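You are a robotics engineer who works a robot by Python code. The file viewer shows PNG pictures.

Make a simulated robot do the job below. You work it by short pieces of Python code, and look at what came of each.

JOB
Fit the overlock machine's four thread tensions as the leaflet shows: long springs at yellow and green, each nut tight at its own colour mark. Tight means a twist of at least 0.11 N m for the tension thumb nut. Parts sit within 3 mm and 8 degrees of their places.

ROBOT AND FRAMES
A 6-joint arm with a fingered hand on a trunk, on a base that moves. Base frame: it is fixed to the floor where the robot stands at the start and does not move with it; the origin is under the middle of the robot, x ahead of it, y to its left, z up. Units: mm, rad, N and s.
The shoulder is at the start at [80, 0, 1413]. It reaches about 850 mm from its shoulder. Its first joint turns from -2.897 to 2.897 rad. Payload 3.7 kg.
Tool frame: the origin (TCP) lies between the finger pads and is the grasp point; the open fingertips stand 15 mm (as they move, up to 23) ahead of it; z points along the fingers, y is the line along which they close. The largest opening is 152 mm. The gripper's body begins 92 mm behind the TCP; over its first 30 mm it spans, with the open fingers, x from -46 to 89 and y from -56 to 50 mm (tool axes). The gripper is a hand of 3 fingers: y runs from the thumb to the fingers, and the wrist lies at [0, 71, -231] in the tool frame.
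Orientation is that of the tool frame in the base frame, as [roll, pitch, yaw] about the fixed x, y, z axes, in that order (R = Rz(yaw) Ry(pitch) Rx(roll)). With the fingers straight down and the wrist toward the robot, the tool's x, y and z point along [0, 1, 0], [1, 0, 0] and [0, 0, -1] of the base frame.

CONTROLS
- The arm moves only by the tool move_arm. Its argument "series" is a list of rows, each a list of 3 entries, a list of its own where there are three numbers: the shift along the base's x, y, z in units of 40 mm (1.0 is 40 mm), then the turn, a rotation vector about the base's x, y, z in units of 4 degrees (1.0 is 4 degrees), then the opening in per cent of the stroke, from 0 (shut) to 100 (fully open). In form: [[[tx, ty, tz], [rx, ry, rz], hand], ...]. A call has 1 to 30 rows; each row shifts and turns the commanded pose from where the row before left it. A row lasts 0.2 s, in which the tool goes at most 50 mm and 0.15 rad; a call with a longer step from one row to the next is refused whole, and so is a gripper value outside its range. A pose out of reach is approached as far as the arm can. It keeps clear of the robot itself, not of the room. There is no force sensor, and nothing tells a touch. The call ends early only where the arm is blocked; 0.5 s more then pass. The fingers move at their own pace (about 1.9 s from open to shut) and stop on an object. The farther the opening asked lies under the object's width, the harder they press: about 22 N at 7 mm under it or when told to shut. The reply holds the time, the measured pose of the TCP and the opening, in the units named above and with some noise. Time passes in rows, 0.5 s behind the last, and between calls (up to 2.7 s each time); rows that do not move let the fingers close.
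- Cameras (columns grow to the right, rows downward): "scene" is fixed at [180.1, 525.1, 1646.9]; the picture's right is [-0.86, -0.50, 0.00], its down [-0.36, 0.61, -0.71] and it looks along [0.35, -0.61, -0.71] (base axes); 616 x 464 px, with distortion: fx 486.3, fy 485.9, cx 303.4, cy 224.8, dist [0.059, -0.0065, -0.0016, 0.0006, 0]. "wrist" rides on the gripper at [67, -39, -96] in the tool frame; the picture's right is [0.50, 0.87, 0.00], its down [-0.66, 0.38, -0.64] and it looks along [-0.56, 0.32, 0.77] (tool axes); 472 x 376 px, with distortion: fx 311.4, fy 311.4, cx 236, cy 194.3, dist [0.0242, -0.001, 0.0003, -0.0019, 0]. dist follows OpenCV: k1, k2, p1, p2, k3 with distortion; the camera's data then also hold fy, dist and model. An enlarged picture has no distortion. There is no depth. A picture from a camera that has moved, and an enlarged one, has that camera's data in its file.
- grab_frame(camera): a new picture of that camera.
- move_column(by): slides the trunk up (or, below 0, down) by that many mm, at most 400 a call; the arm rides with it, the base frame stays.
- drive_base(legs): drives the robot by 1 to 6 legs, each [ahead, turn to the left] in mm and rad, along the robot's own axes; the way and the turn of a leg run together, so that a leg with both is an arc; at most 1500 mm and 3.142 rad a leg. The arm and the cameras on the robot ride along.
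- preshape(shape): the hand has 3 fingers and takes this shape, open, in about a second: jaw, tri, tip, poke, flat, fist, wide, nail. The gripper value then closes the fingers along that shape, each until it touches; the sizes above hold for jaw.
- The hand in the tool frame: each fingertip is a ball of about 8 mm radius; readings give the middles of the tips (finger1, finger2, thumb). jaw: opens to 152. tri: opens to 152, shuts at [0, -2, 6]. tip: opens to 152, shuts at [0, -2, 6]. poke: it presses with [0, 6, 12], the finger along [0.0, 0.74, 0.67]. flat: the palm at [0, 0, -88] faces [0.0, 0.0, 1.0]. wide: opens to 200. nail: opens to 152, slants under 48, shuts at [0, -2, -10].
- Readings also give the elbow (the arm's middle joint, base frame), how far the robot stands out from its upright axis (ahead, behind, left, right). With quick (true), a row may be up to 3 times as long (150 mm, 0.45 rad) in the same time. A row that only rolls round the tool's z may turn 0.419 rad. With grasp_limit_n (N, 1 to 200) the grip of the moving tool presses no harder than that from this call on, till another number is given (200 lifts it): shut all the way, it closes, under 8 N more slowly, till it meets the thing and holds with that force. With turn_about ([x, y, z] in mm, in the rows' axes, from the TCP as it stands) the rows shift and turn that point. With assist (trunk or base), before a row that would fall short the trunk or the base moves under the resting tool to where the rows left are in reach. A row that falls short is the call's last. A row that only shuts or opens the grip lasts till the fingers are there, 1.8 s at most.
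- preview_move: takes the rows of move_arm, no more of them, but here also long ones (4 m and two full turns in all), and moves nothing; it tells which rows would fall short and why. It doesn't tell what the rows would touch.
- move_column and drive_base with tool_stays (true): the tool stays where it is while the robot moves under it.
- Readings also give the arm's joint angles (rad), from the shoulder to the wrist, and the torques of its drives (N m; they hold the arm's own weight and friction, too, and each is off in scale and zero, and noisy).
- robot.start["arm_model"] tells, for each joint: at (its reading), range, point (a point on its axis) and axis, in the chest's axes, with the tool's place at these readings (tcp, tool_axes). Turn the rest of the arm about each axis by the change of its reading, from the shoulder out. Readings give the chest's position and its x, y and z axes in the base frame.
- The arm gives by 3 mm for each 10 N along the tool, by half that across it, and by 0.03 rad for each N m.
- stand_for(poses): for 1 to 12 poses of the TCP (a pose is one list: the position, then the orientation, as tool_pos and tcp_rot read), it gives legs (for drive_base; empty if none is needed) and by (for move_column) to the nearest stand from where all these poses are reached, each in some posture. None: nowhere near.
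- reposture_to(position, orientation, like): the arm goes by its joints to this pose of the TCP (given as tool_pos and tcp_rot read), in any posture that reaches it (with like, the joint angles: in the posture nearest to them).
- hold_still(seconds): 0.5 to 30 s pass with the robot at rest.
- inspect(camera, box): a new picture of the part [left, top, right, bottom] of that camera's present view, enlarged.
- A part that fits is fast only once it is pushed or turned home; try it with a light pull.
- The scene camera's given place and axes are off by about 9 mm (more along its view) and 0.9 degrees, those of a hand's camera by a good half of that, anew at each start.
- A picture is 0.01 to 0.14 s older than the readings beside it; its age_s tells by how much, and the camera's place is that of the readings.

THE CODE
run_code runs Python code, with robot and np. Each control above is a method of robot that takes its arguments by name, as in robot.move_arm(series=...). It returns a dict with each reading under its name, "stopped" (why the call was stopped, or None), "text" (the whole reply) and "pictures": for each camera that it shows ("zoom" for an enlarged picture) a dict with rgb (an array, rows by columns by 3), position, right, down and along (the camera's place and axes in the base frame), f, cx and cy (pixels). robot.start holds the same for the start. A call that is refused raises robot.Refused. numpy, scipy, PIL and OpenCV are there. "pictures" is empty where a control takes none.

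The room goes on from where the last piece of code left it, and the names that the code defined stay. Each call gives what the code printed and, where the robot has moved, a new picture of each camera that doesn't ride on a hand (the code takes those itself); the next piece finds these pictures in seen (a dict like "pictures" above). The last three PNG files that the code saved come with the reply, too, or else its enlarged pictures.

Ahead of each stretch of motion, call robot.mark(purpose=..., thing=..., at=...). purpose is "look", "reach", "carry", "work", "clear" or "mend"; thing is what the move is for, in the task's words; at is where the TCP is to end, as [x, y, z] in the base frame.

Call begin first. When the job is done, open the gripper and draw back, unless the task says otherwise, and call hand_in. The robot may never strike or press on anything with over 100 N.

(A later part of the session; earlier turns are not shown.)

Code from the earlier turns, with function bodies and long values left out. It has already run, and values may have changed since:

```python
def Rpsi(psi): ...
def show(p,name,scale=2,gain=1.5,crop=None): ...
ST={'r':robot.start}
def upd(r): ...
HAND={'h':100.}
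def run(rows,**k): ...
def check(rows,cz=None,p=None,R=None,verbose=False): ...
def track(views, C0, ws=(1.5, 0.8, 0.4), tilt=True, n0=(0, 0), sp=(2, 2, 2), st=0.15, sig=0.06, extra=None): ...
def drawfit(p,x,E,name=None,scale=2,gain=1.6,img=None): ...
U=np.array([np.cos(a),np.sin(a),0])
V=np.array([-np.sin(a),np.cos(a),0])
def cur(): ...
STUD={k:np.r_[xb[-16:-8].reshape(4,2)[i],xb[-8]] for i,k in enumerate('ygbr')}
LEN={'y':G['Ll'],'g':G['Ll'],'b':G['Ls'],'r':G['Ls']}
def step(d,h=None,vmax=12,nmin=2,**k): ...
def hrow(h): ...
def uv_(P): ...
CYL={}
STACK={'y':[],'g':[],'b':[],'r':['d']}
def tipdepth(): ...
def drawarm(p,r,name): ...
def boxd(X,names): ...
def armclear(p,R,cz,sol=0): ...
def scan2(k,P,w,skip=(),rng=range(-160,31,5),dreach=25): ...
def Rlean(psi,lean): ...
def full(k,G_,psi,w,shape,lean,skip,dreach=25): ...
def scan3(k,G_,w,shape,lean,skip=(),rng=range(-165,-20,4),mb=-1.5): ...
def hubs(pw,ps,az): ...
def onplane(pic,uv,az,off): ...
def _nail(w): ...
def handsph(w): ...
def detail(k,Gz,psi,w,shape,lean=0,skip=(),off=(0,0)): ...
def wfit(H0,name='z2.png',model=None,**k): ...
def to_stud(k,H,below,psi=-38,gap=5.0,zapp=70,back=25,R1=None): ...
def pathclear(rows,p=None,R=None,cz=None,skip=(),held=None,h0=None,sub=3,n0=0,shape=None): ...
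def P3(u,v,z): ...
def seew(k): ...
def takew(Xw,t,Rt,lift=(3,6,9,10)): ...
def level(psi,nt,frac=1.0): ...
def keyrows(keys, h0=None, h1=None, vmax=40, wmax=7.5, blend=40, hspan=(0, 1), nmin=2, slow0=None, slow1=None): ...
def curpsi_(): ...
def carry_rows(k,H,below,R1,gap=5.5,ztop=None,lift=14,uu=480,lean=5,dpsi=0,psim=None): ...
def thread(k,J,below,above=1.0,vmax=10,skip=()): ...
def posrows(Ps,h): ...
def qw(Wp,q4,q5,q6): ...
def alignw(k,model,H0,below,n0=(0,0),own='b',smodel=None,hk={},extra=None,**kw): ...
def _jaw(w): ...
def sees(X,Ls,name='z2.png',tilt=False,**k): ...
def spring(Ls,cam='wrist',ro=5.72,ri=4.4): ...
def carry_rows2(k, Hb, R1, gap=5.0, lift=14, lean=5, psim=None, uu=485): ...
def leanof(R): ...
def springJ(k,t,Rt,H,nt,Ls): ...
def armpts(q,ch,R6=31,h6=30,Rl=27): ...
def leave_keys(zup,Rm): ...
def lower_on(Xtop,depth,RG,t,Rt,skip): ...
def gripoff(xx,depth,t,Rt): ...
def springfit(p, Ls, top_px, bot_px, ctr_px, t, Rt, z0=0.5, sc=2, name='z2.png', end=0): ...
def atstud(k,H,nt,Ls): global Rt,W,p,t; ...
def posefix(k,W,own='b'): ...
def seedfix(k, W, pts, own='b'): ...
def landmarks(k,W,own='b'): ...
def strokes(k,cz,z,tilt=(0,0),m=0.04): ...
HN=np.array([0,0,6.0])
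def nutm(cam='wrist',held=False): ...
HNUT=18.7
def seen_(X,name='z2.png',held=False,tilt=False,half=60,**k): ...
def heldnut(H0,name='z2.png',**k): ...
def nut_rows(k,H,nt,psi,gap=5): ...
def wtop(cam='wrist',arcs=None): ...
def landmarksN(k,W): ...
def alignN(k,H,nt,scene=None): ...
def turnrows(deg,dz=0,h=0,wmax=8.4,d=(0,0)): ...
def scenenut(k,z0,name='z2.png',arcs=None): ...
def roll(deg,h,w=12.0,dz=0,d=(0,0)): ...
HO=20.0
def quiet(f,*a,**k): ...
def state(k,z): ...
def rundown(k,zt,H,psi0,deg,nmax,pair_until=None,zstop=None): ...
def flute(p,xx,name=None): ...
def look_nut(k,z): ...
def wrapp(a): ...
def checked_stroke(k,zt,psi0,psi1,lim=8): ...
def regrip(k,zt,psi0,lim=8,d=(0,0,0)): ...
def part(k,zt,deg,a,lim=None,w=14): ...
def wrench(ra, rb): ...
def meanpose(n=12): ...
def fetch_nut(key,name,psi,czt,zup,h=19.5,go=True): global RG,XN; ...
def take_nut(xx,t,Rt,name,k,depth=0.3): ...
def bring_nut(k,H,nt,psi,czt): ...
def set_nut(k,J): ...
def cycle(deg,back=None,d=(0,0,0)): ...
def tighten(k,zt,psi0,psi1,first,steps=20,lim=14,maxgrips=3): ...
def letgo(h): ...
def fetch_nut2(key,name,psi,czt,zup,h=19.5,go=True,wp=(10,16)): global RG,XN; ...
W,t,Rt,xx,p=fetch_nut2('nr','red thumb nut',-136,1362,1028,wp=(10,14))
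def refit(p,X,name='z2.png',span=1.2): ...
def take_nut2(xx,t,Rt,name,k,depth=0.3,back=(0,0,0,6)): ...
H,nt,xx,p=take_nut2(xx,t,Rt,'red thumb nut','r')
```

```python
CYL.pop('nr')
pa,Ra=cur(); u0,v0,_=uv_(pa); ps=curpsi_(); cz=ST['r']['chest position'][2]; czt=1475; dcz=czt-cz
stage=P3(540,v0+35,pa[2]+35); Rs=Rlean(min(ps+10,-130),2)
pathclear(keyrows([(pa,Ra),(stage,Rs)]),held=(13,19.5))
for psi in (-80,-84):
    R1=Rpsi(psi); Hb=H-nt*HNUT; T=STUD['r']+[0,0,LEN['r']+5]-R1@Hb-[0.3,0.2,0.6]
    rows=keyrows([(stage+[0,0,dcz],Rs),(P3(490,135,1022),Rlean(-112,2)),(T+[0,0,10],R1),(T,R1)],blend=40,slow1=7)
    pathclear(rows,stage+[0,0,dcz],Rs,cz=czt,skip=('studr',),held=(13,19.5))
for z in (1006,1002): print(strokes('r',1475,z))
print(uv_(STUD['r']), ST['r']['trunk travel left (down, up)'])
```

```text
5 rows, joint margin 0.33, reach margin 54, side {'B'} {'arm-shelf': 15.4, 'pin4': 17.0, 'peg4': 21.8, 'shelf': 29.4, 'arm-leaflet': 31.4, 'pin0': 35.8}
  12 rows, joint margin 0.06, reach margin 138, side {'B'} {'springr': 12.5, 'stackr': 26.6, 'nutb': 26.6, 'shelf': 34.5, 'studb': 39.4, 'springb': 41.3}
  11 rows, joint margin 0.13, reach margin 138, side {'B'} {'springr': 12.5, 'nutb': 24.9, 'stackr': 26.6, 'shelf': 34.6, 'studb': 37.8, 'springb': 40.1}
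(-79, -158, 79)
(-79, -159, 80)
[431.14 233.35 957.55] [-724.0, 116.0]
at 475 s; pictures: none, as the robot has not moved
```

```python
J=bring_nut('r',H,nt,-80.5,1475)
```

```text
5 rows, joint margin 0.33, reach margin 54, side {'B'} {'arm-shelf': 15.4, 'pin4': 17.0, 'peg4': 21.8, 'shelf': 29.4, 'arm-leaflet': 31.4, 'pin0': 35.8}
  1 rows, joint margin 0.33, reach margin 136, side {'B'} {'shelf': 43.9, 'leaflet': 53.0, 'arm-leaflet': 89.4, 'arm-shelf': 98.6, 'ng': 106.8, 'pin0': 106.9}
  1 rows, joint margin 0.33, reach margin 136, side {'B'} {'shelf': 33.6, 'leaflet': 44.0, 'arm-leaflet': 89.4, 'arm-shelf': 134.5, 'wall': 135.6, 'ng': 160.9}
t 476.4 pos [523.6, -137.1, 873.6] rot [-3.111, 0.013, -2.271] w 22.8 cz 1364.1 stop None
t 478.2 pos [524.4, -136.4, 984.7] rot [-3.117, 0.011, -2.273] w 22.8 cz 1473.6 stop None
  12 rows, joint margin 0.07, reach margin 136, side {'B'} {'springr': 12.5, 'nutb': 26.4, 'stackr': 26.6, 'shelf': 33.7, 'studb': 39.2, 'springb': 41.1}
[0.33 0.33 0.34 0.34 0.35 0.36 0.3  0.23 0.17 0.1  0.06 0.07]
t 481.1 pos [467.2, 149.3, 1016.6] rot [-3.137, 0.008, -1.406] w 22.2 cz 1473.6 stop None
[-0.405, 0.195, 0.0, 1.906, -0.152, -1.412, -2.929] [1.396, 0.0]
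 held [ 0.3  -0.05 -0.99] tilt [-0.51  0.07] coarse [ 0.84 -0.28  0.86] pose fix [ 0.6  -0.09  0.51  0.91 -0.74  0.24] 
  [('wh', 59, 57), ('wh', 39, 39), ('wh', 21, 21), ('ww', 28, 26), ('ww', 36, 36), ('ww', 0, 0), ('ww', 0, 0), ('ww', 13, 8), ('ww', 18, 16), ('wt', 0, 0), ('ww', 0, 0), ('ww', 0, 0)] 
  to tip [-0.91  0.79 -4.83]
at 481 s; pictures: scene, z0.png
```

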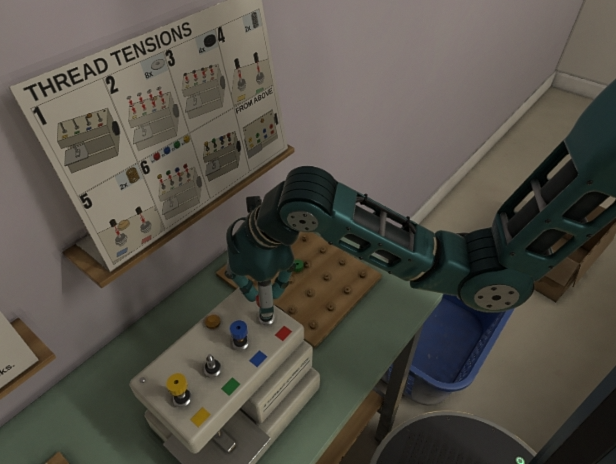

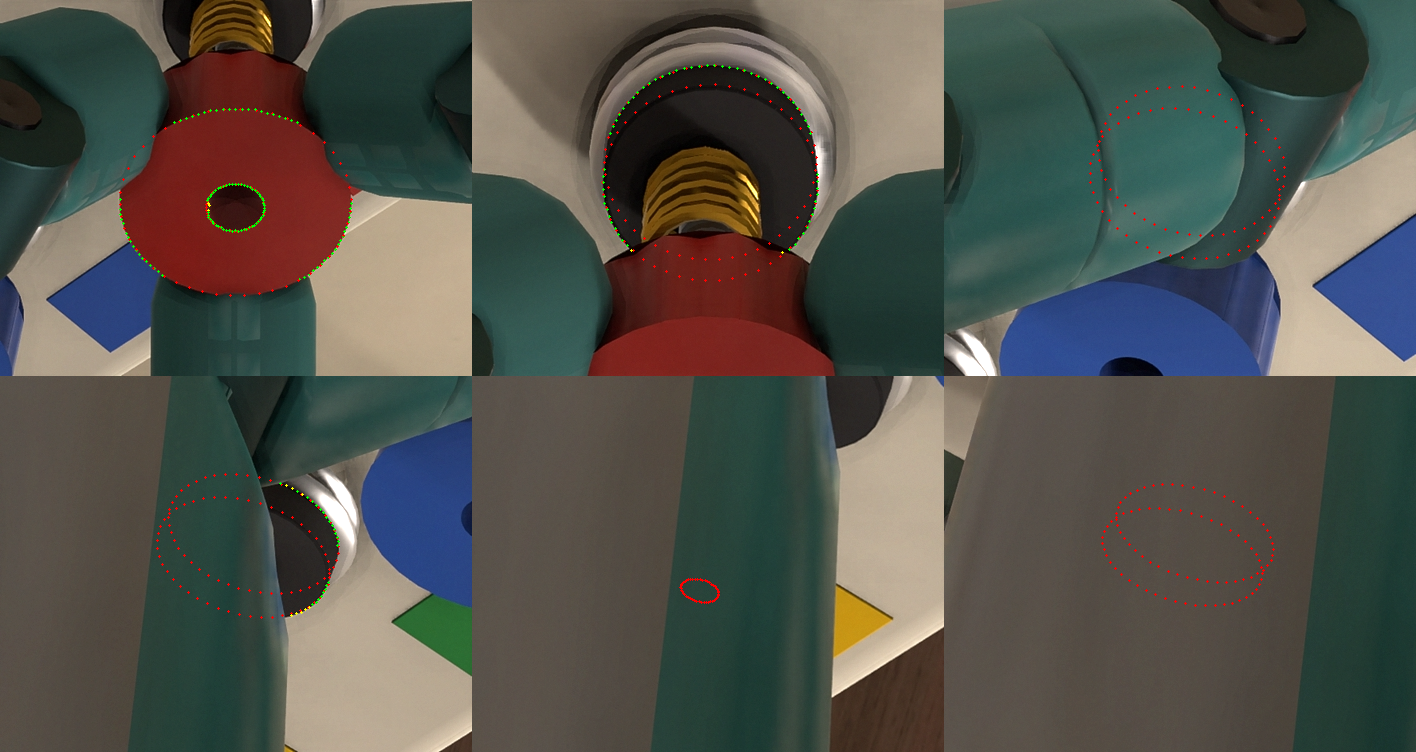

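```python
J=set_nut('r',J)
```

```text
t 483.0 pos [466.4, 150.4, 1004.9] rot [-3.133, 0.008, -1.406] w 22.4 cz 1473.6 stop None
[0.85, 7.83, 1.75, 4.81, -0.3, -0.08, -0.07]
 held [ 0.48 -0.28 -1.48] tilt [ 0.23 -0.29] coarse [ 0.28 -0.14  0.86] pose fix [ 0.29 -0.09  0.48 -0.03 -0.2  -0.02] 
  [('wh', 58, 58), ('wh', 38, 38), ('wh', 21, 21), ('ww', 19, 14), ('ww', 36, 36), ('ww', 13, 11), ('ww', 1, 0), ('ww', 9, 6), ('ww', 14, 14), ('wt', 0, 0), ('ww', 0, 0), ('ww', 0, 0)] 
  to tip [ 0.08 -0.07  5.82]
at 483 s; pictures: scene, z0.png
```

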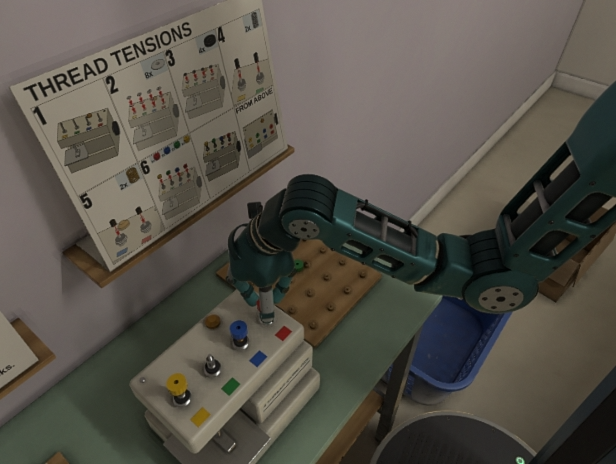

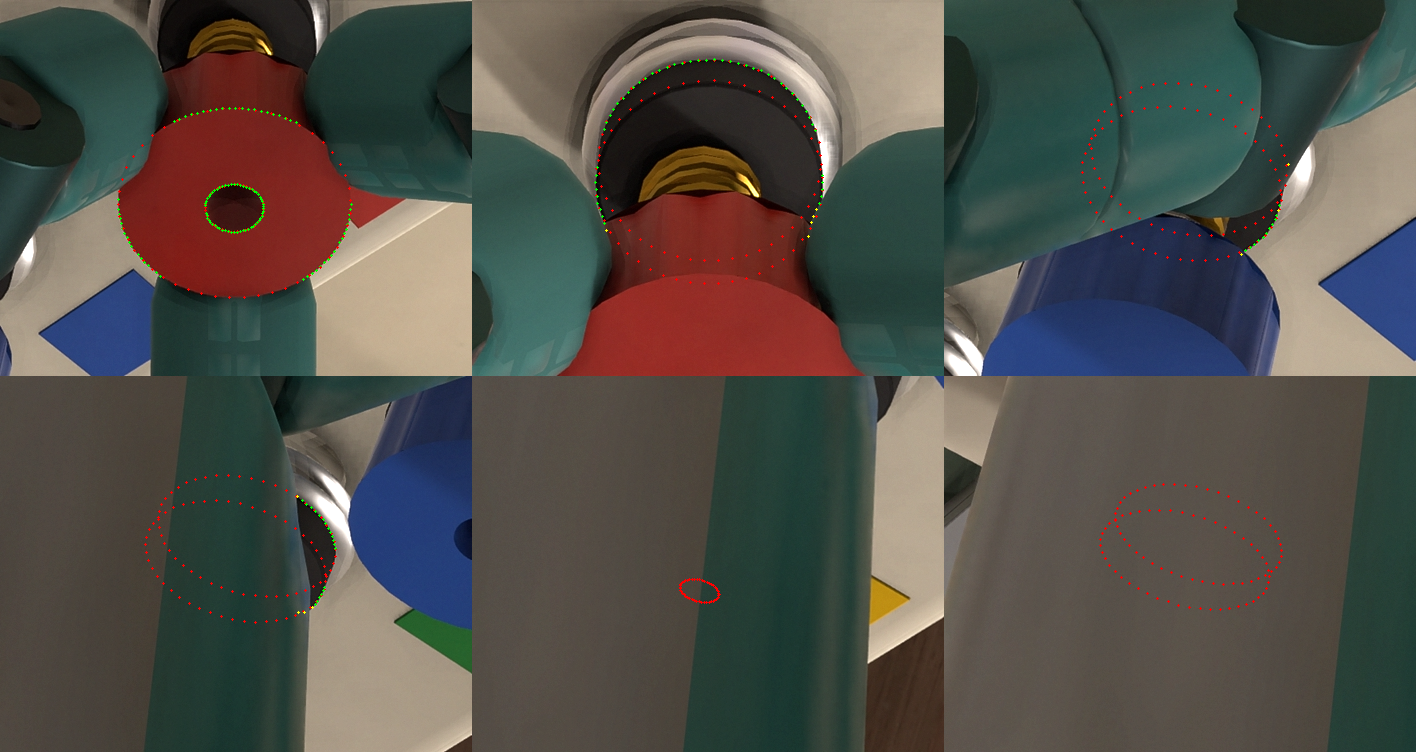

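```python
k='r'; psi0=-80.5; psi1=-158.5
rows=roll(psi1-curpsi_(),0,w=12,dz=-0.24)
c=pathclear(rows,skip=('studr','springr','stackr'),held=(12,-20)); assert c['m']>5 and c['lim']>0.005
c=pathclear([[a_,b_,HO] for a_,b_,_ in rows],skip=('studr','springr','stackr'))
robot.mark(purpose='work',thing='red thumb nut',at=[float(v) for v in cur()[0]-[0,0,4]])
r=run(rows); print(r['joint angles'])
zt,H=state(k,STUD[k][2]+LEN[k]+12.2)
```

```text
8 rows, joint margin 0.05, reach margin 126, side {'B'} {'nutb': 7.8, 'studb': 20.6, 'springb': 25.6, 'stackb': 30.3, 'head': 38.4, 'knob': 50.9}
  8 rows, joint margin 0.05, reach margin 126, side {'B'} {'nutb': 5.4, 'studb': 18.6, 'springb': 23.1, 'stackb': 28.3, 'head': 38.4, 'knob': 49.0}
t 485.3 pos [466.8, 150.2, 1004.6] rot [-3.138, 0.002, -2.77] w 22.8 cz 1473.6 stop None
[-0.541, 0.394, 0.0, 1.553, -0.759, -1.958, -1.698]
   top 12.12 in tool [ 0.51  0.07 -1.88] psi -158.7 w 22.8 [0.29, 10.01, 1.63, 4.14, -0.45, -0.58, -0.13]
at 485 s; pictures: scene, z2.png, z1.png
```

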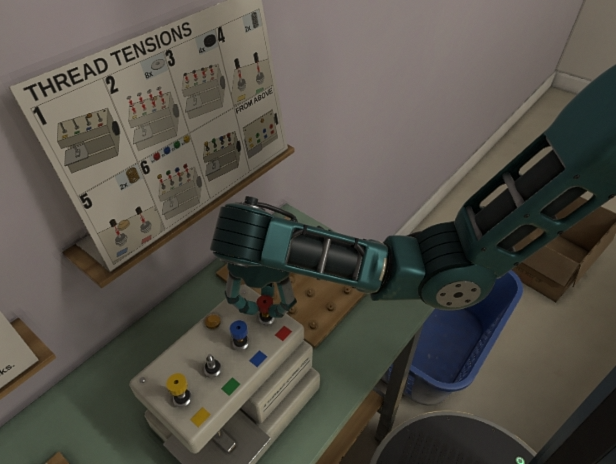

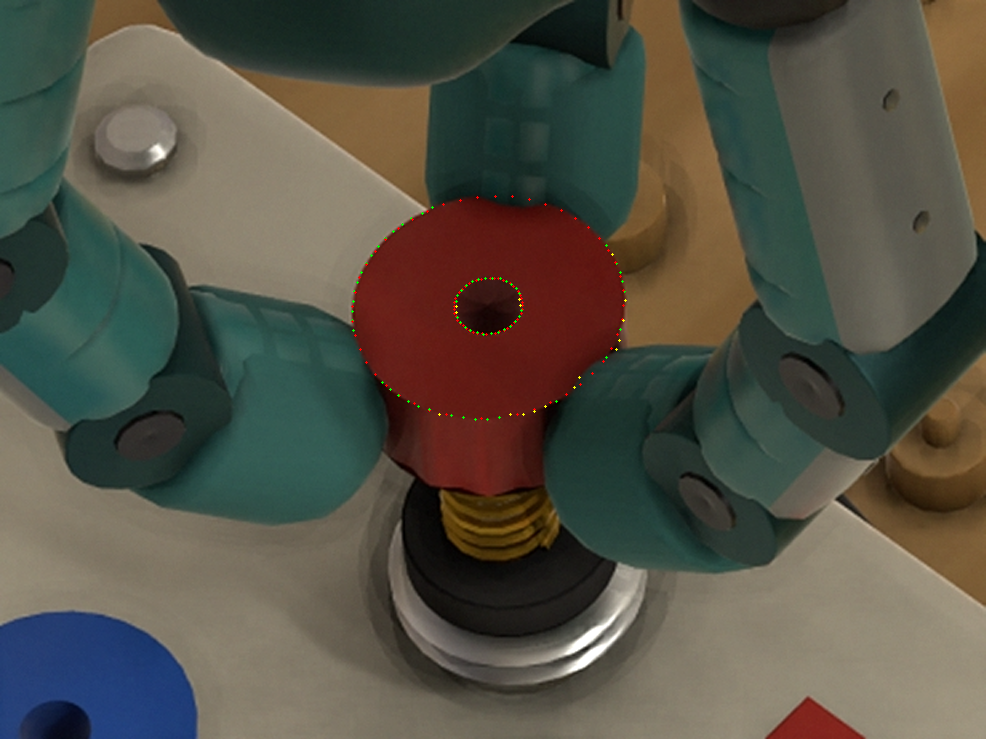

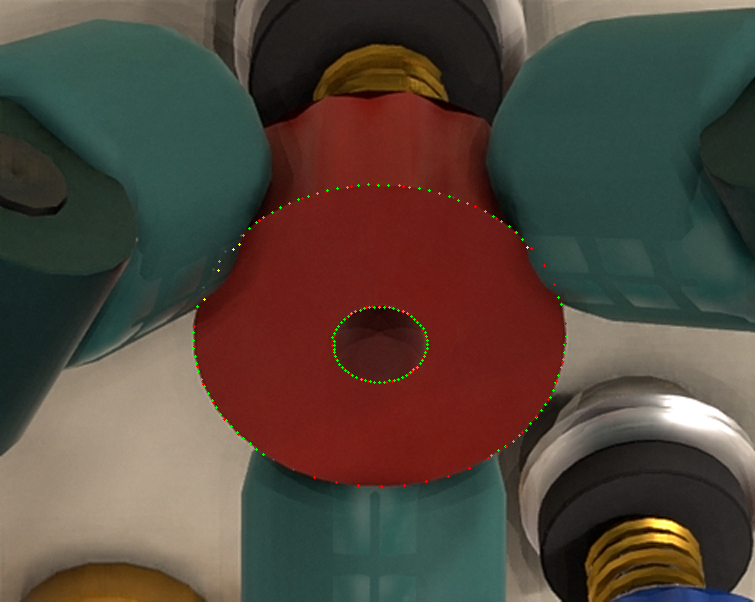

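```python
deg=78
r=run(cycle(deg,back=psi0-curpsi_(),d=(0,0,2.0)),grasp_limit_n=8)
z2,H=state(k,zt-deg/360); print('advance',zt-z2); zt=z2
```

```text
t 488.6 pos [465.9, 150.0, 1005.0] rot [-3.136, 0.005, -2.764] w 22.5 cz 1473.5 stop None
   top 11.9 in tool [-0.47 -0.09 -1.16] psi -158.4 w 22.5 [0.55, 13.76, 1.82, 5.84, -0.57, 0.44, 0.18]
advance 0.21736960816713236
at 489 s; pictures: scene, z2.png, z1.png
```

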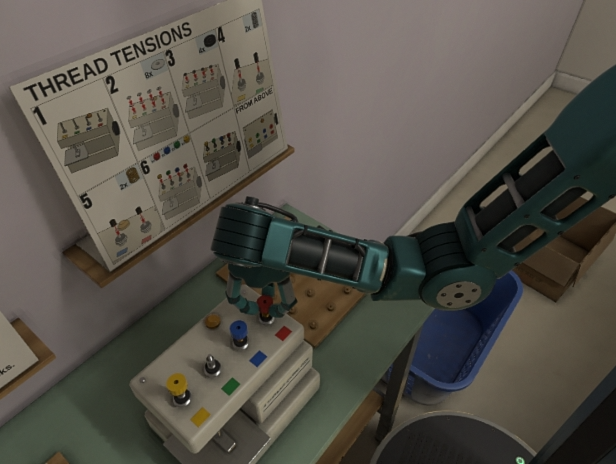

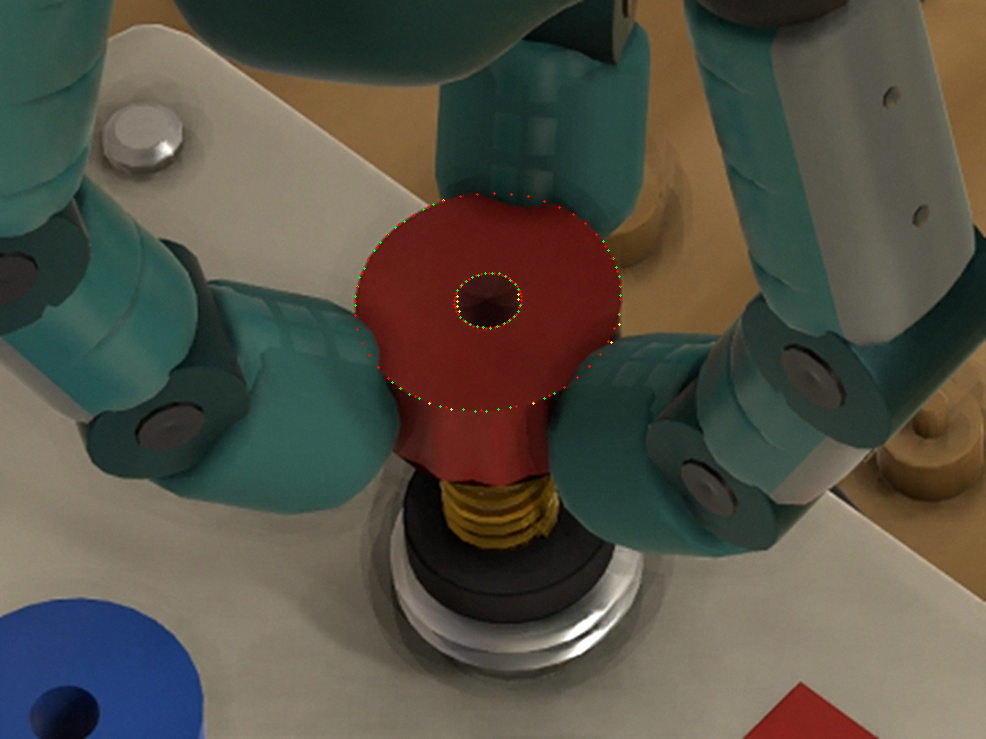

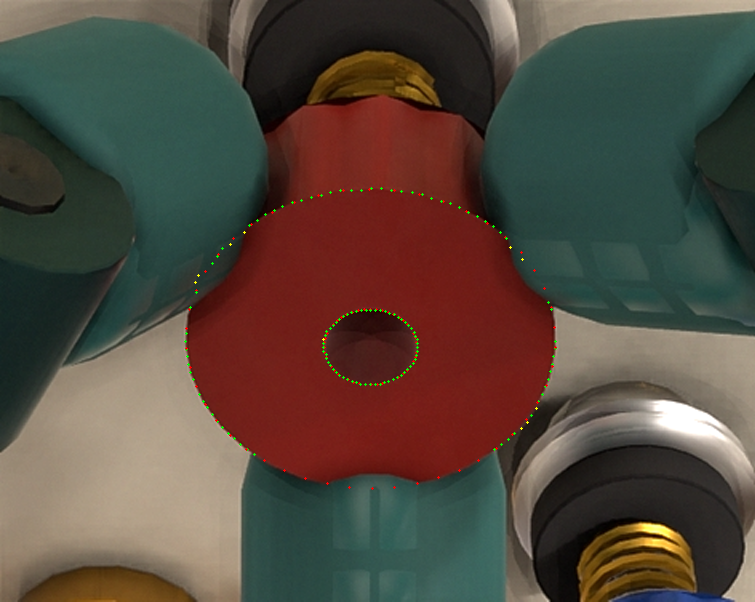

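```python
zt,H=rundown(k,zt,H,psi0,deg,16,pair_until=8.38,zstop=8.58)
```

```text
top 11.51 in tool [ 0.27  0.47 -0.7 ] psi -158.4 w 22.5 [0.7, 12.29, 1.72, 4.9, -0.52, -0.1, 0.07]
     t 493.9 advance 0.4 of 0.43
   top 11.12 in tool [ 0.92  0.32 -0.12] psi -158.5 w 21.4 [0.1, 11.11, 1.61, 5.02, -0.4, 0.09, 0.07]
     t 499.1 advance 0.39 of 0.43
   top 10.73 in tool [ 0.32  0.57 -0.76] psi -158.6 w 21.9 [0.75, 13.0, 1.36, 5.63, -0.63, -0.18, -0.01]
     t 504.3 advance 0.39 of 0.43
   top 10.35 in tool [ 0.55 -0.03 -1.09] psi -158.5 w 23.9 [0.82, 12.86, 1.82, 5.51, -0.61, -0.14, 0.0]
     t 509.5 advance 0.38 of 0.43
   top 9.98 in tool [ 0.51  0.31 -1.2 ] psi -158.5 w 21.2 [0.46, 11.57, 1.75, 5.3, -0.44, 0.03, -0.01]
     t 515.0 advance 0.37 of 0.43
   top 9.57 in tool [ 0.51  0.53 -1.87] psi -158.5 w 21.2 [1.0, 11.2, 1.68, 4.86, -0.49, -0.19, -0.02]
     t 520.2 advance 0.41 of 0.43
   top 9.19 in tool [ 0.26  0.4  -1.59] psi -158.7 w 21.0 [0.89, 11.62, 1.46, 5.22, -0.63, -0.13, -0.04]
     t 525.3 advance 0.37 of 0.43
   top 8.85 in tool [ 0.39  0.24 -1.5 ] psi -158.3 w 21.4 [0.62, 12.9, 1.89, 5.13, -0.49, -0.1, -0.1]
     t 530.6 advance 0.35 of 0.43
   top 8.45 in tool [ 0.37 -0.13 -1.52] psi -158.6 w 20.7 [1.5, 11.76, 1.67, 4.76, -0.75, -0.06, 0.02]
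     t 535.9 advance 0.4 of 0.43
near the seat
at 536 s; pictures: scene, z2.png, z1.png
```

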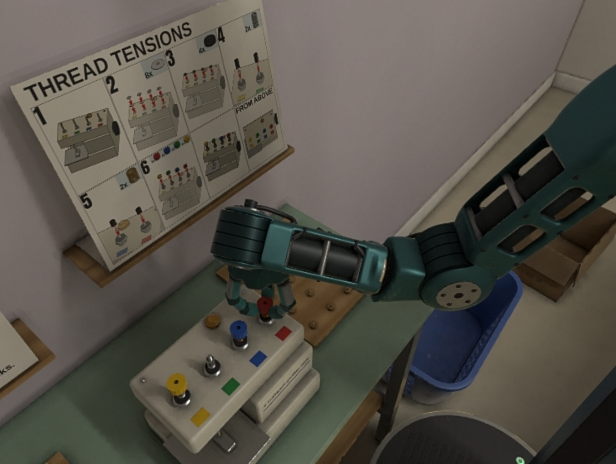

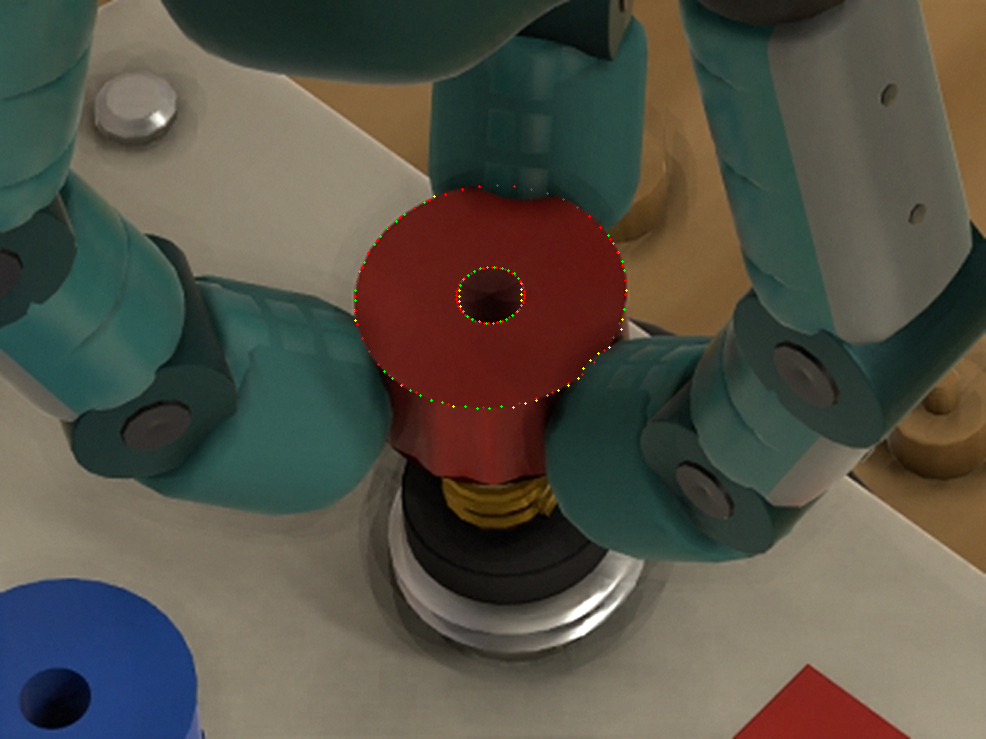

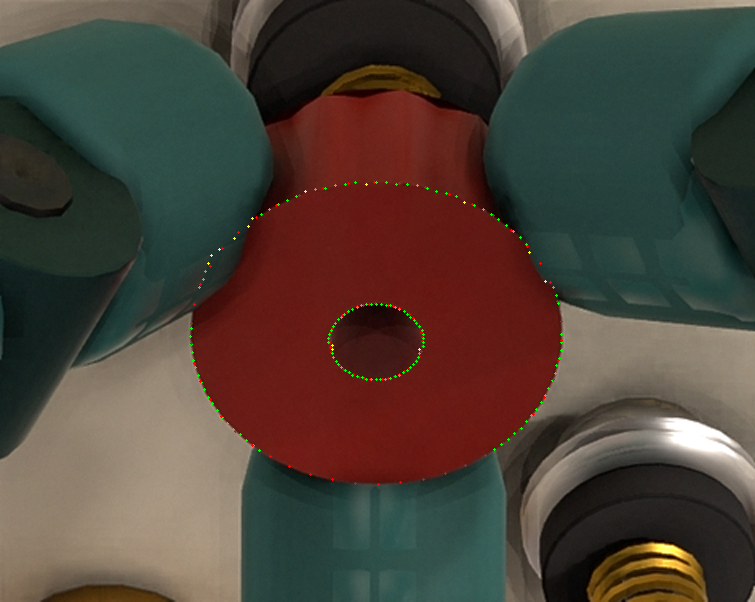

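```python
a=regrip(k,zt,psi0,lim=14,d=(0,0,0.6))
s,a=part(k,zt-0.15,56,a,w=12)
s,a=part(k,zt-0.2,curpsi_()-psi1,a,w=8)
```

```text
psi -80.1 flute 18.0 in hand 21.0 fit 0.11/1.39 H [ 0.65  0.08 -0.9 ] top None [1.84, 10.59, 1.53, 7.33, -0.65, 0.4, -0.23] 23.0
   psi -136.3 flute 14.5 in hand 22.2 fit 0.11/1.36 H [ 0.47  0.13 -0.76] top 8.31 [0.95, 12.23, 1.69, 6.07, -0.82, -0.18, -0.05] 23.0
  t 541.6 turned 56.2 slip mod 25.7: 1.3
   psi -158.3 flute 18.8 in hand 22.8 fit 0.12/1.55 H [ 0.47  0.2  -0.92] top 8.24 [0.75, 13.01, 1.53, 5.63, -0.87, -0.58, -0.12] 23.0
  t 542.7 turned 22.0 slip mod 25.7: 0.6
at 543 s; pictures: scene, z2.png, z1.png
```

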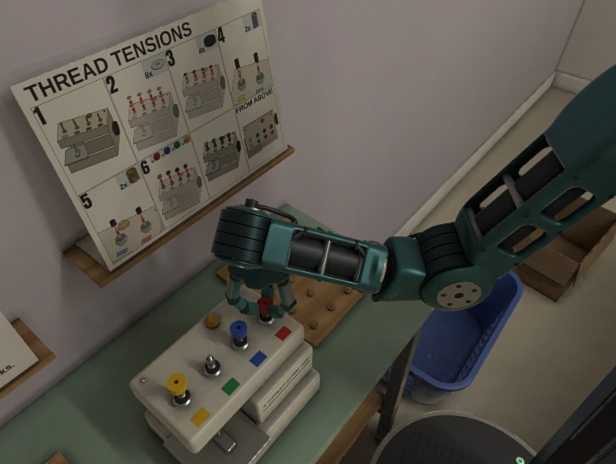

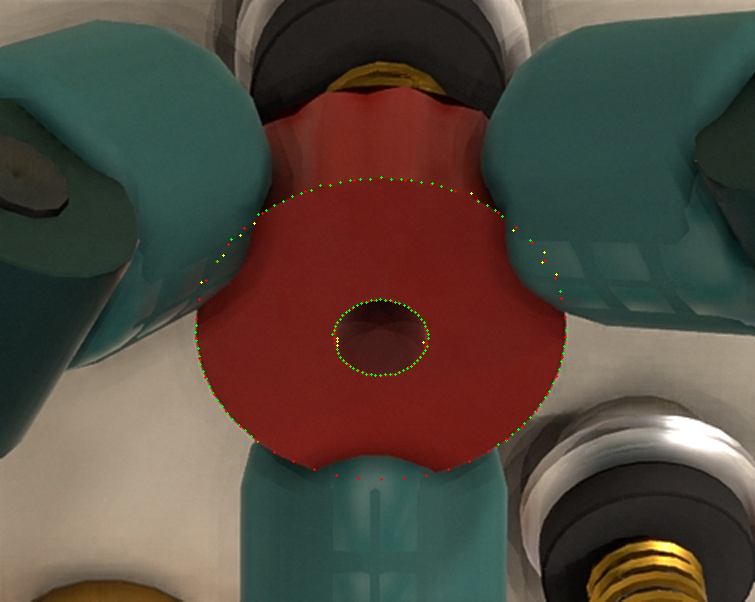

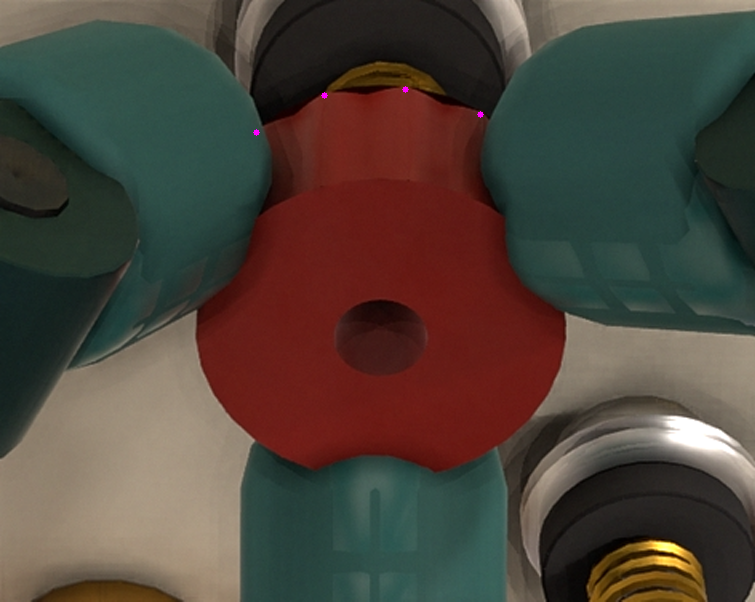

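```python
zt=STUD[k][2]+LEN[k]+8.24
letgo(HO)
quiet(run,roll(psi0-curpsi_(),HO,w=23.9)+hrow(0),grasp_limit_n=14); a=look_nut(k,zt)
tot=0
for d_ in (30,24,23.5):
    p0_=a[0]; s,a=part(k,zt-0.1,d_,a,w=8); tot+=p0_-a[0]-s; print('   nut turned',round(p0_-a[0]-s,1),'total',round(tot,1))
    if s>0.4*d_: break
```

```text
t 544.7 pos [465.6, 150.3, 1000.7] rot [-3.136, 0.007, -2.766] w 31.1 cz 1472.5 stop None
 spring-on, mrad [-0.27  0.3  -1.25] [ 0.93  0.37 -4.99] joints [ 0.  1.  0. -4.  0.  0.  2.] wrench [ 0.69 -0.14  4.37 -0.23  0.67 -0.35]
   psi -80.5 flute 19.2 in hand 22.5 fit 0.12/1.35 H [ 0.3   0.33 -0.12] top None [0.24, 9.9, 1.57, 5.69, 0.08, 0.69, 0.11] 21.7
   psi -110.3 flute 17.7 in hand 25.1 fit 0.11/1.39 H [-0.35  0.24 -0.78] top None [0.26, 10.86, 1.37, 5.16, -0.47, 0.33, 0.16] 22.4
  t 548.3 turned 29.8 slip mod 25.7: 2.6
   nut turned 27.2 total 27.2
   psi -134.1 flute 22.6 in hand 2.4 fit 0.10/1.31 H [-0.22 -0.1  -0.47] top 8.15 [0.54, 13.55, 1.75, 6.24, -0.93, 0.38, 0.29] 22.6
  t 550.1 turned 23.8 slip mod 25.7: 3.0
   nut turned 20.8 total 48.0
   psi -157.4 flute 4.9 in hand 7.9 fit 0.10/1.34 H [ 0.43 -0.65 -0.62] top 8.12 [1.97, 13.89, 1.62, 6.0, -1.42, 0.05, 0.3] 23.0
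  t 551.2 turned 23.2 slip mod 25.7: 5.5
   nut turned 17.7 total 65.7
at 551 s; pictures: scene, z2.png, z1.png
```

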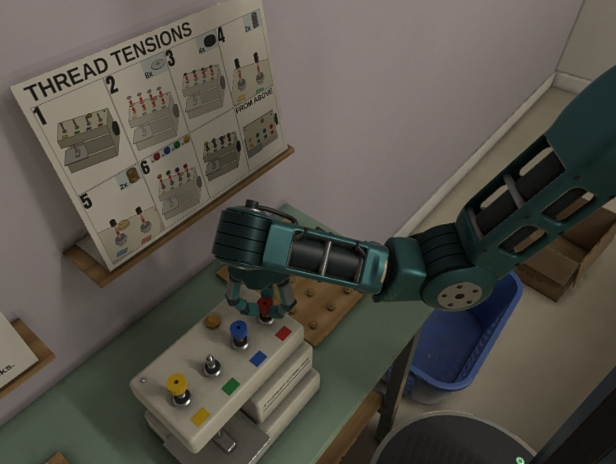

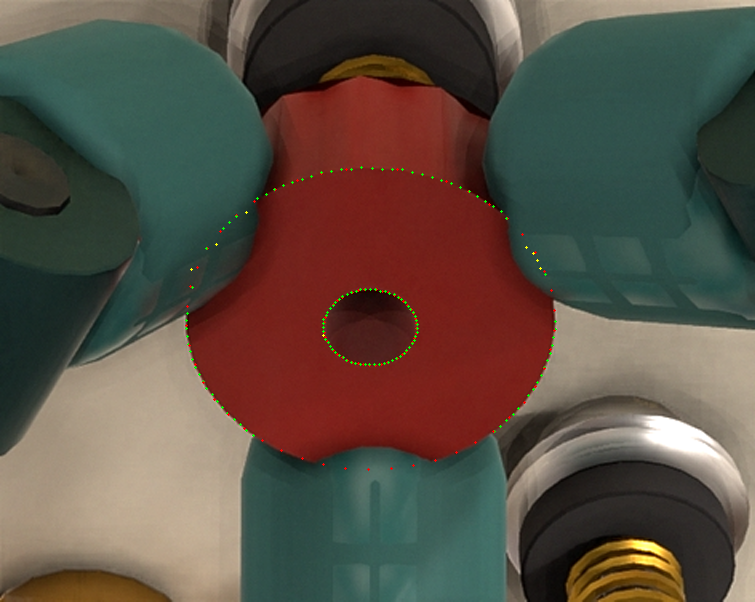

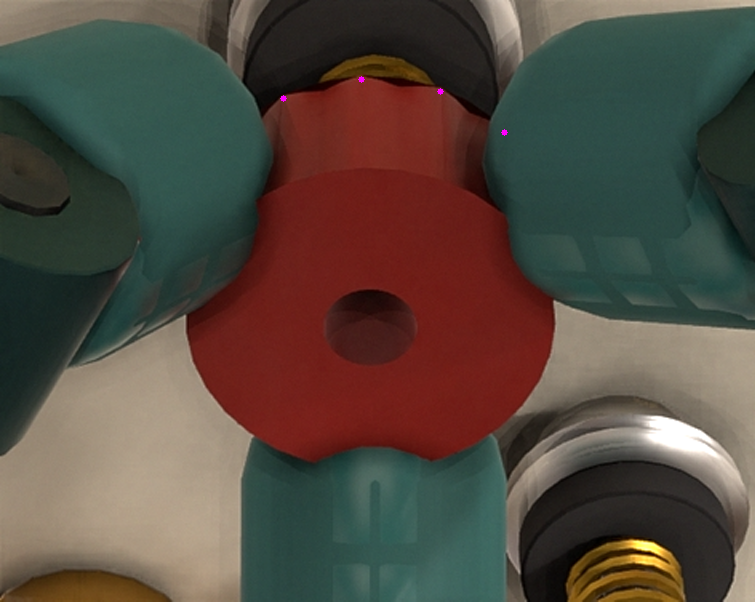

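```python
for h_ in (20,22,24.5): pathclear(hrow(h_),skip=('studr','springr','stackr'))
c=pathclear(hrow(24.5),skip=('studr','springr','stackr')); hh=24.5 if c['m']>4 else 21
letgo(hh)
```

```text
1 rows, joint margin 0.07, reach margin 125, side set() {'nutb': 9.8, 'studb': 23.0, 'springb': 25.8, 'stackb': 28.6, 'head': 34.9, 'knob': 47.4}
  1 rows, joint margin 0.07, reach margin 125, side set() {'nutb': 9.2, 'studb': 22.5, 'springb': 24.9, 'stackb': 27.8, 'head': 34.9, 'knob': 46.4}
  1 rows, joint margin 0.07, reach margin 125, side set() {'nutb': 8.6, 'studb': 21.5, 'springb': 23.9, 'stackb': 26.9, 'head': 34.9, 'knob': 45.3}
  1 rows, joint margin 0.07, reach margin 125, side set() {'nutb': 8.6, 'studb': 21.5, 'springb': 23.9, 'stackb': 26.9, 'head': 34.9, 'knob': 45.3}
t 553.2 pos [465.6, 149.5, 1001.7] rot [-3.133, 0.002, -2.756] w 36.9 cz 1472.4 stop None
 spring-on, mrad [ 0.15 -0.16 -8.62] [  0.54   1.31 -10.  ] joints [ 0.  3.  0. -2.  0. -5.  5.] wrench [-0.19 -2.52  5.12  0.18 -0.3  -0.23]
at 553 s; pictures: scene
```

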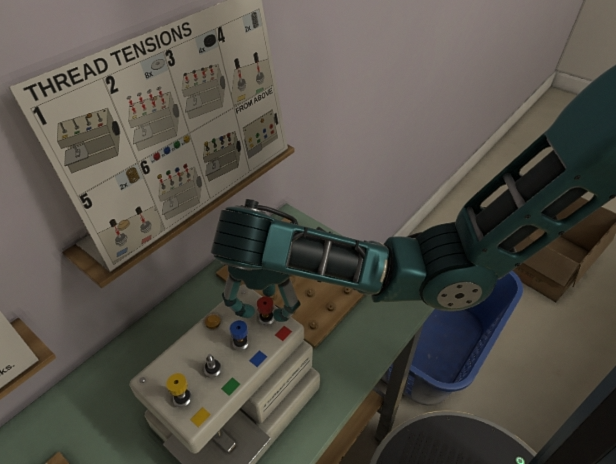

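```python
STACK['r'].append('n'); CYL['nutr']=(STUD['r'][0],STUD['r'][1],13.5,1002.3)
for psi,cz in ((-155,1420),(-150,1420),(-145,1420),(-160,1420),(-155,1440)):
    print(psi,cz,fetch_nut2('ng','green thumb nut',psi,cz,1028,go=False,wp=(0,18)))
print(uv_(np.r_[CYL['ng'][:2],811]))
for cz in (1473,1460,1440):
    print(cz,[strokes('g',cz,z) for z in (1013,1009)])
```

```text
10 rows, joint margin 0.03, reach margin 103, side {'B'} {'nutr': 4.0, 'nutb': 10.2, 'studb': 23.2, 'springb': 26.0, 'stackb': 29.7, 'head': 39.0}
  1 rows, joint margin 0.63, reach margin 103, side set() {'ng': 76.0, 'shelf': 78.7, 'qd7': 80.7, 'pin2': 80.8, 'pin1': 82.8, 'pd7': 84.8}
  1 rows, joint margin 0.63, reach margin 103, side set() {'ng': 50.0, 'pin2': 55.1, 'qd7': 55.2, 'pin1': 57.8, 'pd7': 59.0, 'peg2': 60.1}
  5 rows, joint margin 0.64, reach margin 43, side set() {'ng': 6.5, 'pin1': 17.0, 'pin2': 18.2, 'peg1': 18.6, 'peg2': 19.4, 'pin5': 27.3}
  1 rows, joint margin 0.84, reach margin 43, side set() {'pin1': 17.0, 'pin2': 18.2, 'peg1': 18.6, 'peg2': 19.4, 'pin5': 27.3, 'peg5': 28.3}
  1 rows, joint margin 0.86, reach margin 32, side set() {'peg1': 7.7, 'peg2': 9.1, 'pin1': 10.8, 'pin2': 11.5, 'peg5': 19.2, 'pin5': 19.5}
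-155 1420 False
  10 rows, joint margin 0.03, reach margin 107, side {'B'} {'nutr': 4.0, 'nutb': 10.2, 'studb': 23.2, 'springb': 26.0, 'stackb': 29.7, 'head': 39.0}
  1 rows, joint margin 0.68, reach margin 107, side {'B'} {'ng': 76.0, 'shelf': 78.7, 'pin2': 81.0, 'qd7': 81.1, 'pin1': 83.0, 'pd7': 85.2}
  1 rows, joint margin 0.68, reach margin 107, side {'B'} {'ng': 49.9, 'pin2': 55.5, 'qd7': 55.8, 'pin1': 58.0, 'pd7': 59.4, 'peg2': 60.4}
  5 rows, joint margin 0.69, reach margin 47, side {'B'} {'ng': 6.6, 'pin2': 16.7, 'pin1': 17.0, 'peg2': 18.3, 'peg1': 18.5, 'pin5': 25.7}
  1 rows, joint margin 0.89, reach margin 47, side set() {'pin2': 16.7, 'pin1': 17.0, 'peg2': 18.3, 'peg1': 18.5, 'pin5': 25.7, 'peg5': 27.1}
  1 rows, joint margin 0.90, reach margin 36, side set() {'peg2': 7.3, 'peg1': 7.6, 'pin2': 9.2, 'pin1': 10.7, 'pin5': 17.2, 'peg5': 17.4}
-150 1420 False
  10 rows, joint margin 0.03, reach margin 111, side {'B'} {'nutr': 4.0, 'nutb': 10.2, 'studb': 23.2, 'springb': 26.0, 'stackb': 29.7, 'head': 39.0}
  1 rows, joint margin 0.73, reach margin 111, side {'B'} {'ng': 75.9, 'shelf': 76.8, 'pin2': 81.3, 'qd7': 81.6, 'pin1': 83.2, 'qd6': 85.1}
  1 rows, joint margin 0.73, reach margin 111, side {'B'} {'ng': 49.8, 'pin2': 55.9, 'qd7': 56.5, 'pin1': 58.3, 'pd7': 59.9, 'peg2': 60.7}
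  5 rows, joint margin 0.74, reach margin 51, side {'B'} {'ng': 6.5, 'pin2': 15.3, 'pin1': 15.6, 'peg2': 17.4, 'peg1': 17.6, 'pin5': 24.4}
  1 rows, joint margin 0.93, reach margin 51, side {'B'} {'pin2': 15.3, 'pin1': 15.6, 'peg2': 17.4, 'peg1': 17.6, 'pin5': 24.4, 'peg5': 26.1}
  1 rows, joint margin 0.94, reach margin 40, side {'B'} {'peg2': 5.6, 'peg1': 5.9, 'pin2': 6.9, 'pin1': 8.9, 'pin5': 15.1, 'peg5': 15.8}
-145 1420 False
  10 rows, joint margin 0.03, reach margin 99, side {'B'} {'nutr': 4.0, 'nutb': 10.2, 'studb': 23.2, 'springb': 26.0, 'stackb': 29.7, 'head': 39.0}
  1 rows, joint margin 0.58, reach margin 99, side set() {'ng': 76.1, 'shelf': 78.7, 'qd7': 80.3, 'pin2': 80.6, 'pin1': 82.7, 'pd7': 84.6}
  1 rows, joint margin 0.58, reach margin 99, side set() {'ng': 50.2, 'qd7': 54.7, 'pin2': 54.7, 'pin1': 57.7, 'pd7': 58.7, 'peg2': 60.0}
  5 rows, joint margin 0.59, reach margin 38, side set() {'ng': 6.5, 'pin1': 15.7, 'peg1': 17.6, 'pin2': 19.8, 'peg2': 20.7, 'pin5': 28.7}
  1 rows, joint margin 0.80, reach margin 38, side set() {'pin1': 15.7, 'peg1': 17.6, 'pin2': 19.8, 'peg2': 20.7, 'pin5': 28.7, 'peg5': 29.6}
  1 rows, joint margin 0.81, reach margin 28, side set() {'peg1': 6.0, 'pin1': 9.0, 'peg2': 10.9, 'pin2': 13.9, 'peg5': 21.2, 'pin5': 21.6}
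-160 1420 False
  10 rows, joint margin 0.03, reach margin 90, side {'B'} {'nutr': 4.0, 'nutb': 10.3, 'studb': 23.3, 'springb': 26.1, 'stackb': 29.8, 'head': 39.2}
  1 rows, joint margin 0.70, reach margin 90, side set() {'ng': 66.1, 'qd7': 70.9, 'pin2': 70.9, 'pin1': 73.1, 'pd7': 75.0, 'peg2': 76.2}
  1 rows, joint margin 0.70, reach margin 90, side set() {'ng': 50.0, 'pin2': 55.1, 'qd7': 55.2, 'pin1': 57.8, 'pd7': 59.0, 'peg2': 60.1}
  5 rows, joint margin 0.71, reach margin 30, side set() {'ng': 6.5, 'pin1': 17.0, 'pin2': 18.2, 'peg1': 18.6, 'peg2': 19.4, 'pin5': 27.3}
  1 rows, joint margin 0.84, reach margin 30, side set() {'pin1': 17.0, 'pin2': 18.2, 'peg1': 18.6, 'peg2': 19.4, 'pin5': 27.3, 'peg5': 28.3}
  1 rows, joint margin 0.70, reach margin 19, side set() {'peg1': 7.7, 'peg2': 9.1, 'pin1': 10.8, 'pin2': 11.5, 'peg5': 19.2, 'pin5': 19.5}
-155 1440 False
[552.29  16.   811.  ]
1473 [(-67, -161, 94), (-67, -163, 96)]
1460 [(-67, -157, 90), (-67, -158, 91)]
1440 [(-67, -150, 83), (-67, -152, 85)]
at 553 s; pictures: none, as the robot has not moved
```

```python
psi=-154; czt=1425; h=19.5; key='ng'
pa,Ra=cur(); cz=ST['r']['chest position'][2]; dcz=czt-cz; ps=curpsi_()
XN=np.r_[CYL[key][:2],811.3]+[-1.2,-0.5,1.0]; RG=Rpsi(psi); EH=XN+[0,0,11.5]-RG@HN; un,vn,_=uv_(EH)
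stage=P3(un-25,vn+15,EH[2]+40-dcz); Rs=Rlean(psi+2,2)
ks=[(pa,Ra),(np.r_[pa[:2],1020],Rpsi(ps+4)),(np.r_[pa[:2],1031]+U*6-V*12,Rlean(ps+8,2)),(P3(480,140,1008),Rlean(-148,3)),(stage,Rs)]
rowsA=keyrows(ks,h1=h,hspan=(0.3,0.35),blend=35); a=pathclear(rowsA,skip=('stackr','springr','studr')); print(check(rowsA).round(2))
for f_ in (0.5,1): c=pathclear(hrow(h),stage+[0,0,dcz*f_],Rs,cz=cz+dcz*f_)
W_=EH+[0,0,16]
rowsB=keyrows([(stage+[0,0,dcz],Rs),(W_,RG),(EH,RG)],h0=h,blend=20,slow1=6); c=pathclear(rowsB,stage+[0,0,dcz],Rs,cz=cz+dcz)
pathclear(hrow(h),EH-[0,0,17],RG,cz=cz+dcz,skip=(key,))
# strokes on the green stud: clearance to the neighbours
for hh in (0,HO):
    pathclear(roll(-94,hh,w=6),STUD['g']+[0,0,LEN['g']+7.5],Rpsi(-68),cz=1473,skip=('studg','springg','stackg'),held=(12,-20));
    pathclear(roll(-94,hh,w=6),STUD['g']+[0,0,LEN['g']+11.5],Rpsi(-68),cz=1473,skip=('studg','springg','stackg'),held=(12,-20));
```

```text
10 rows, joint margin 0.05, reach margin 90, side {'B'} {'nutr': 4.0, 'nutb': 9.8, 'studb': 22.9, 'springb': 25.7, 'stackb': 29.5, 'head': 39.1}
[0.05 0.09 0.16 0.24 0.33 0.42 0.52 0.61 0.67 0.71]
  1 rows, joint margin 0.71, reach margin 90, side set() {'shelf': 67.1, 'ng': 67.7, 'pin2': 71.9, 'pin1': 73.4, 'qd7': 76.7, 'peg2': 77.8}
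  1 rows, joint margin 0.71, reach margin 90, side set() {'ng': 44.0, 'pin2': 48.3, 'pin1': 50.3, 'peg2': 54.1, 'qd7': 54.8, 'peg1': 55.2}
  4 rows, joint margin 0.72, reach margin 40, side set() {'ng': 6.3, 'pin1': 17.5, 'pin2': 18.3, 'peg1': 18.9, 'peg2': 19.5, 'pin5': 26.6}
  1 rows, joint margin 0.83, reach margin 29, side set() {'peg1': 8.1, 'peg2': 9.0, 'pin2': 11.4, 'pin1': 11.5, 'peg5': 18.2, 'pin5': 18.4}
  17 rows, joint margin 0.07, reach margin 45, side {'B'} {'nuty': 4.8, 'nutb': 10.1, 'study': 17.9, 'studb': 23.3, 'springy': 23.7, 'springb': 27.9}
  17 rows, joint margin 0.06, reach margin 47, side {'B'} {'nuty': 8.0, 'nutb': 12.9, 'study': 20.9, 'springy': 26.0, 'studb': 26.1, 'springb': 30.7}
  17 rows, joint margin 0.07, reach margin 45, side {'B'} {'nuty': 2.9, 'nutb': 7.8, 'study': 15.8, 'studb': 21.0, 'springy': 21.1, 'springb': 25.6}
  17 rows, joint margin 0.06, reach margin 47, side {'B'} {'nuty': 5.7, 'nutb': 10.5, 'study': 18.9, 'springy': 23.6, 'studb': 23.7, 'springb': 28.6}
at 553 s; pictures: none, as the robot has not moved
```

```python
robot.mark(purpose='reach',thing='green thumb nut',at=[float(v) for v in EH-[0,0,17]])
r=run(rowsA); assert not r['stopped']
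upd(robot.move_column(by=float(czt-ST['r']['chest position'][2])))
pa,Ra=cur(); r=run(keyrows([(pa,Ra),(W_,RG),(EH,RG)],blend=20,slow1=6)); print(r['fingertips'])
W,t,Rt,xx,p=seen_(XN); show(W,'z1.png',2,1.3)
xx=refit(p,XN); print(Rt.T@(xx[:3]-t))
```

```text
t 555.5 pos [523.2, -67.2, 916.8] rot [-3.129, 0.026, -2.651] w 29.8 cz 1472.4 stop None
t 556.7 pos [522.0, -67.8, 870.6] rot [-3.128, 0.025, -2.653] w 29.8 cz 1428.9 stop None
t 557.9 pos [545.9, -87.9, 830.0] rot [-3.137, 0.006, -2.688] w 29.9 cz 1428.9 stop None
[[19.7, 10.9, 5.8], [-20.0, 10.8, 6.0], [0.0, -23.0, 5.7]]
nut [545.27 -87.77 812.11] [-0.  0.] [(60, 60), (61, 60), (49, 44)] tool [ 0.45  0.44 18.36] TCP [545.76 -87.96 830.47]
[545.27 -87.77 812.12] [(60, 60), (61, 60), (49, 44)]
[ 0.46  0.44 18.35]
at 558 s; pictures: scene, z1.png, z2.png
```

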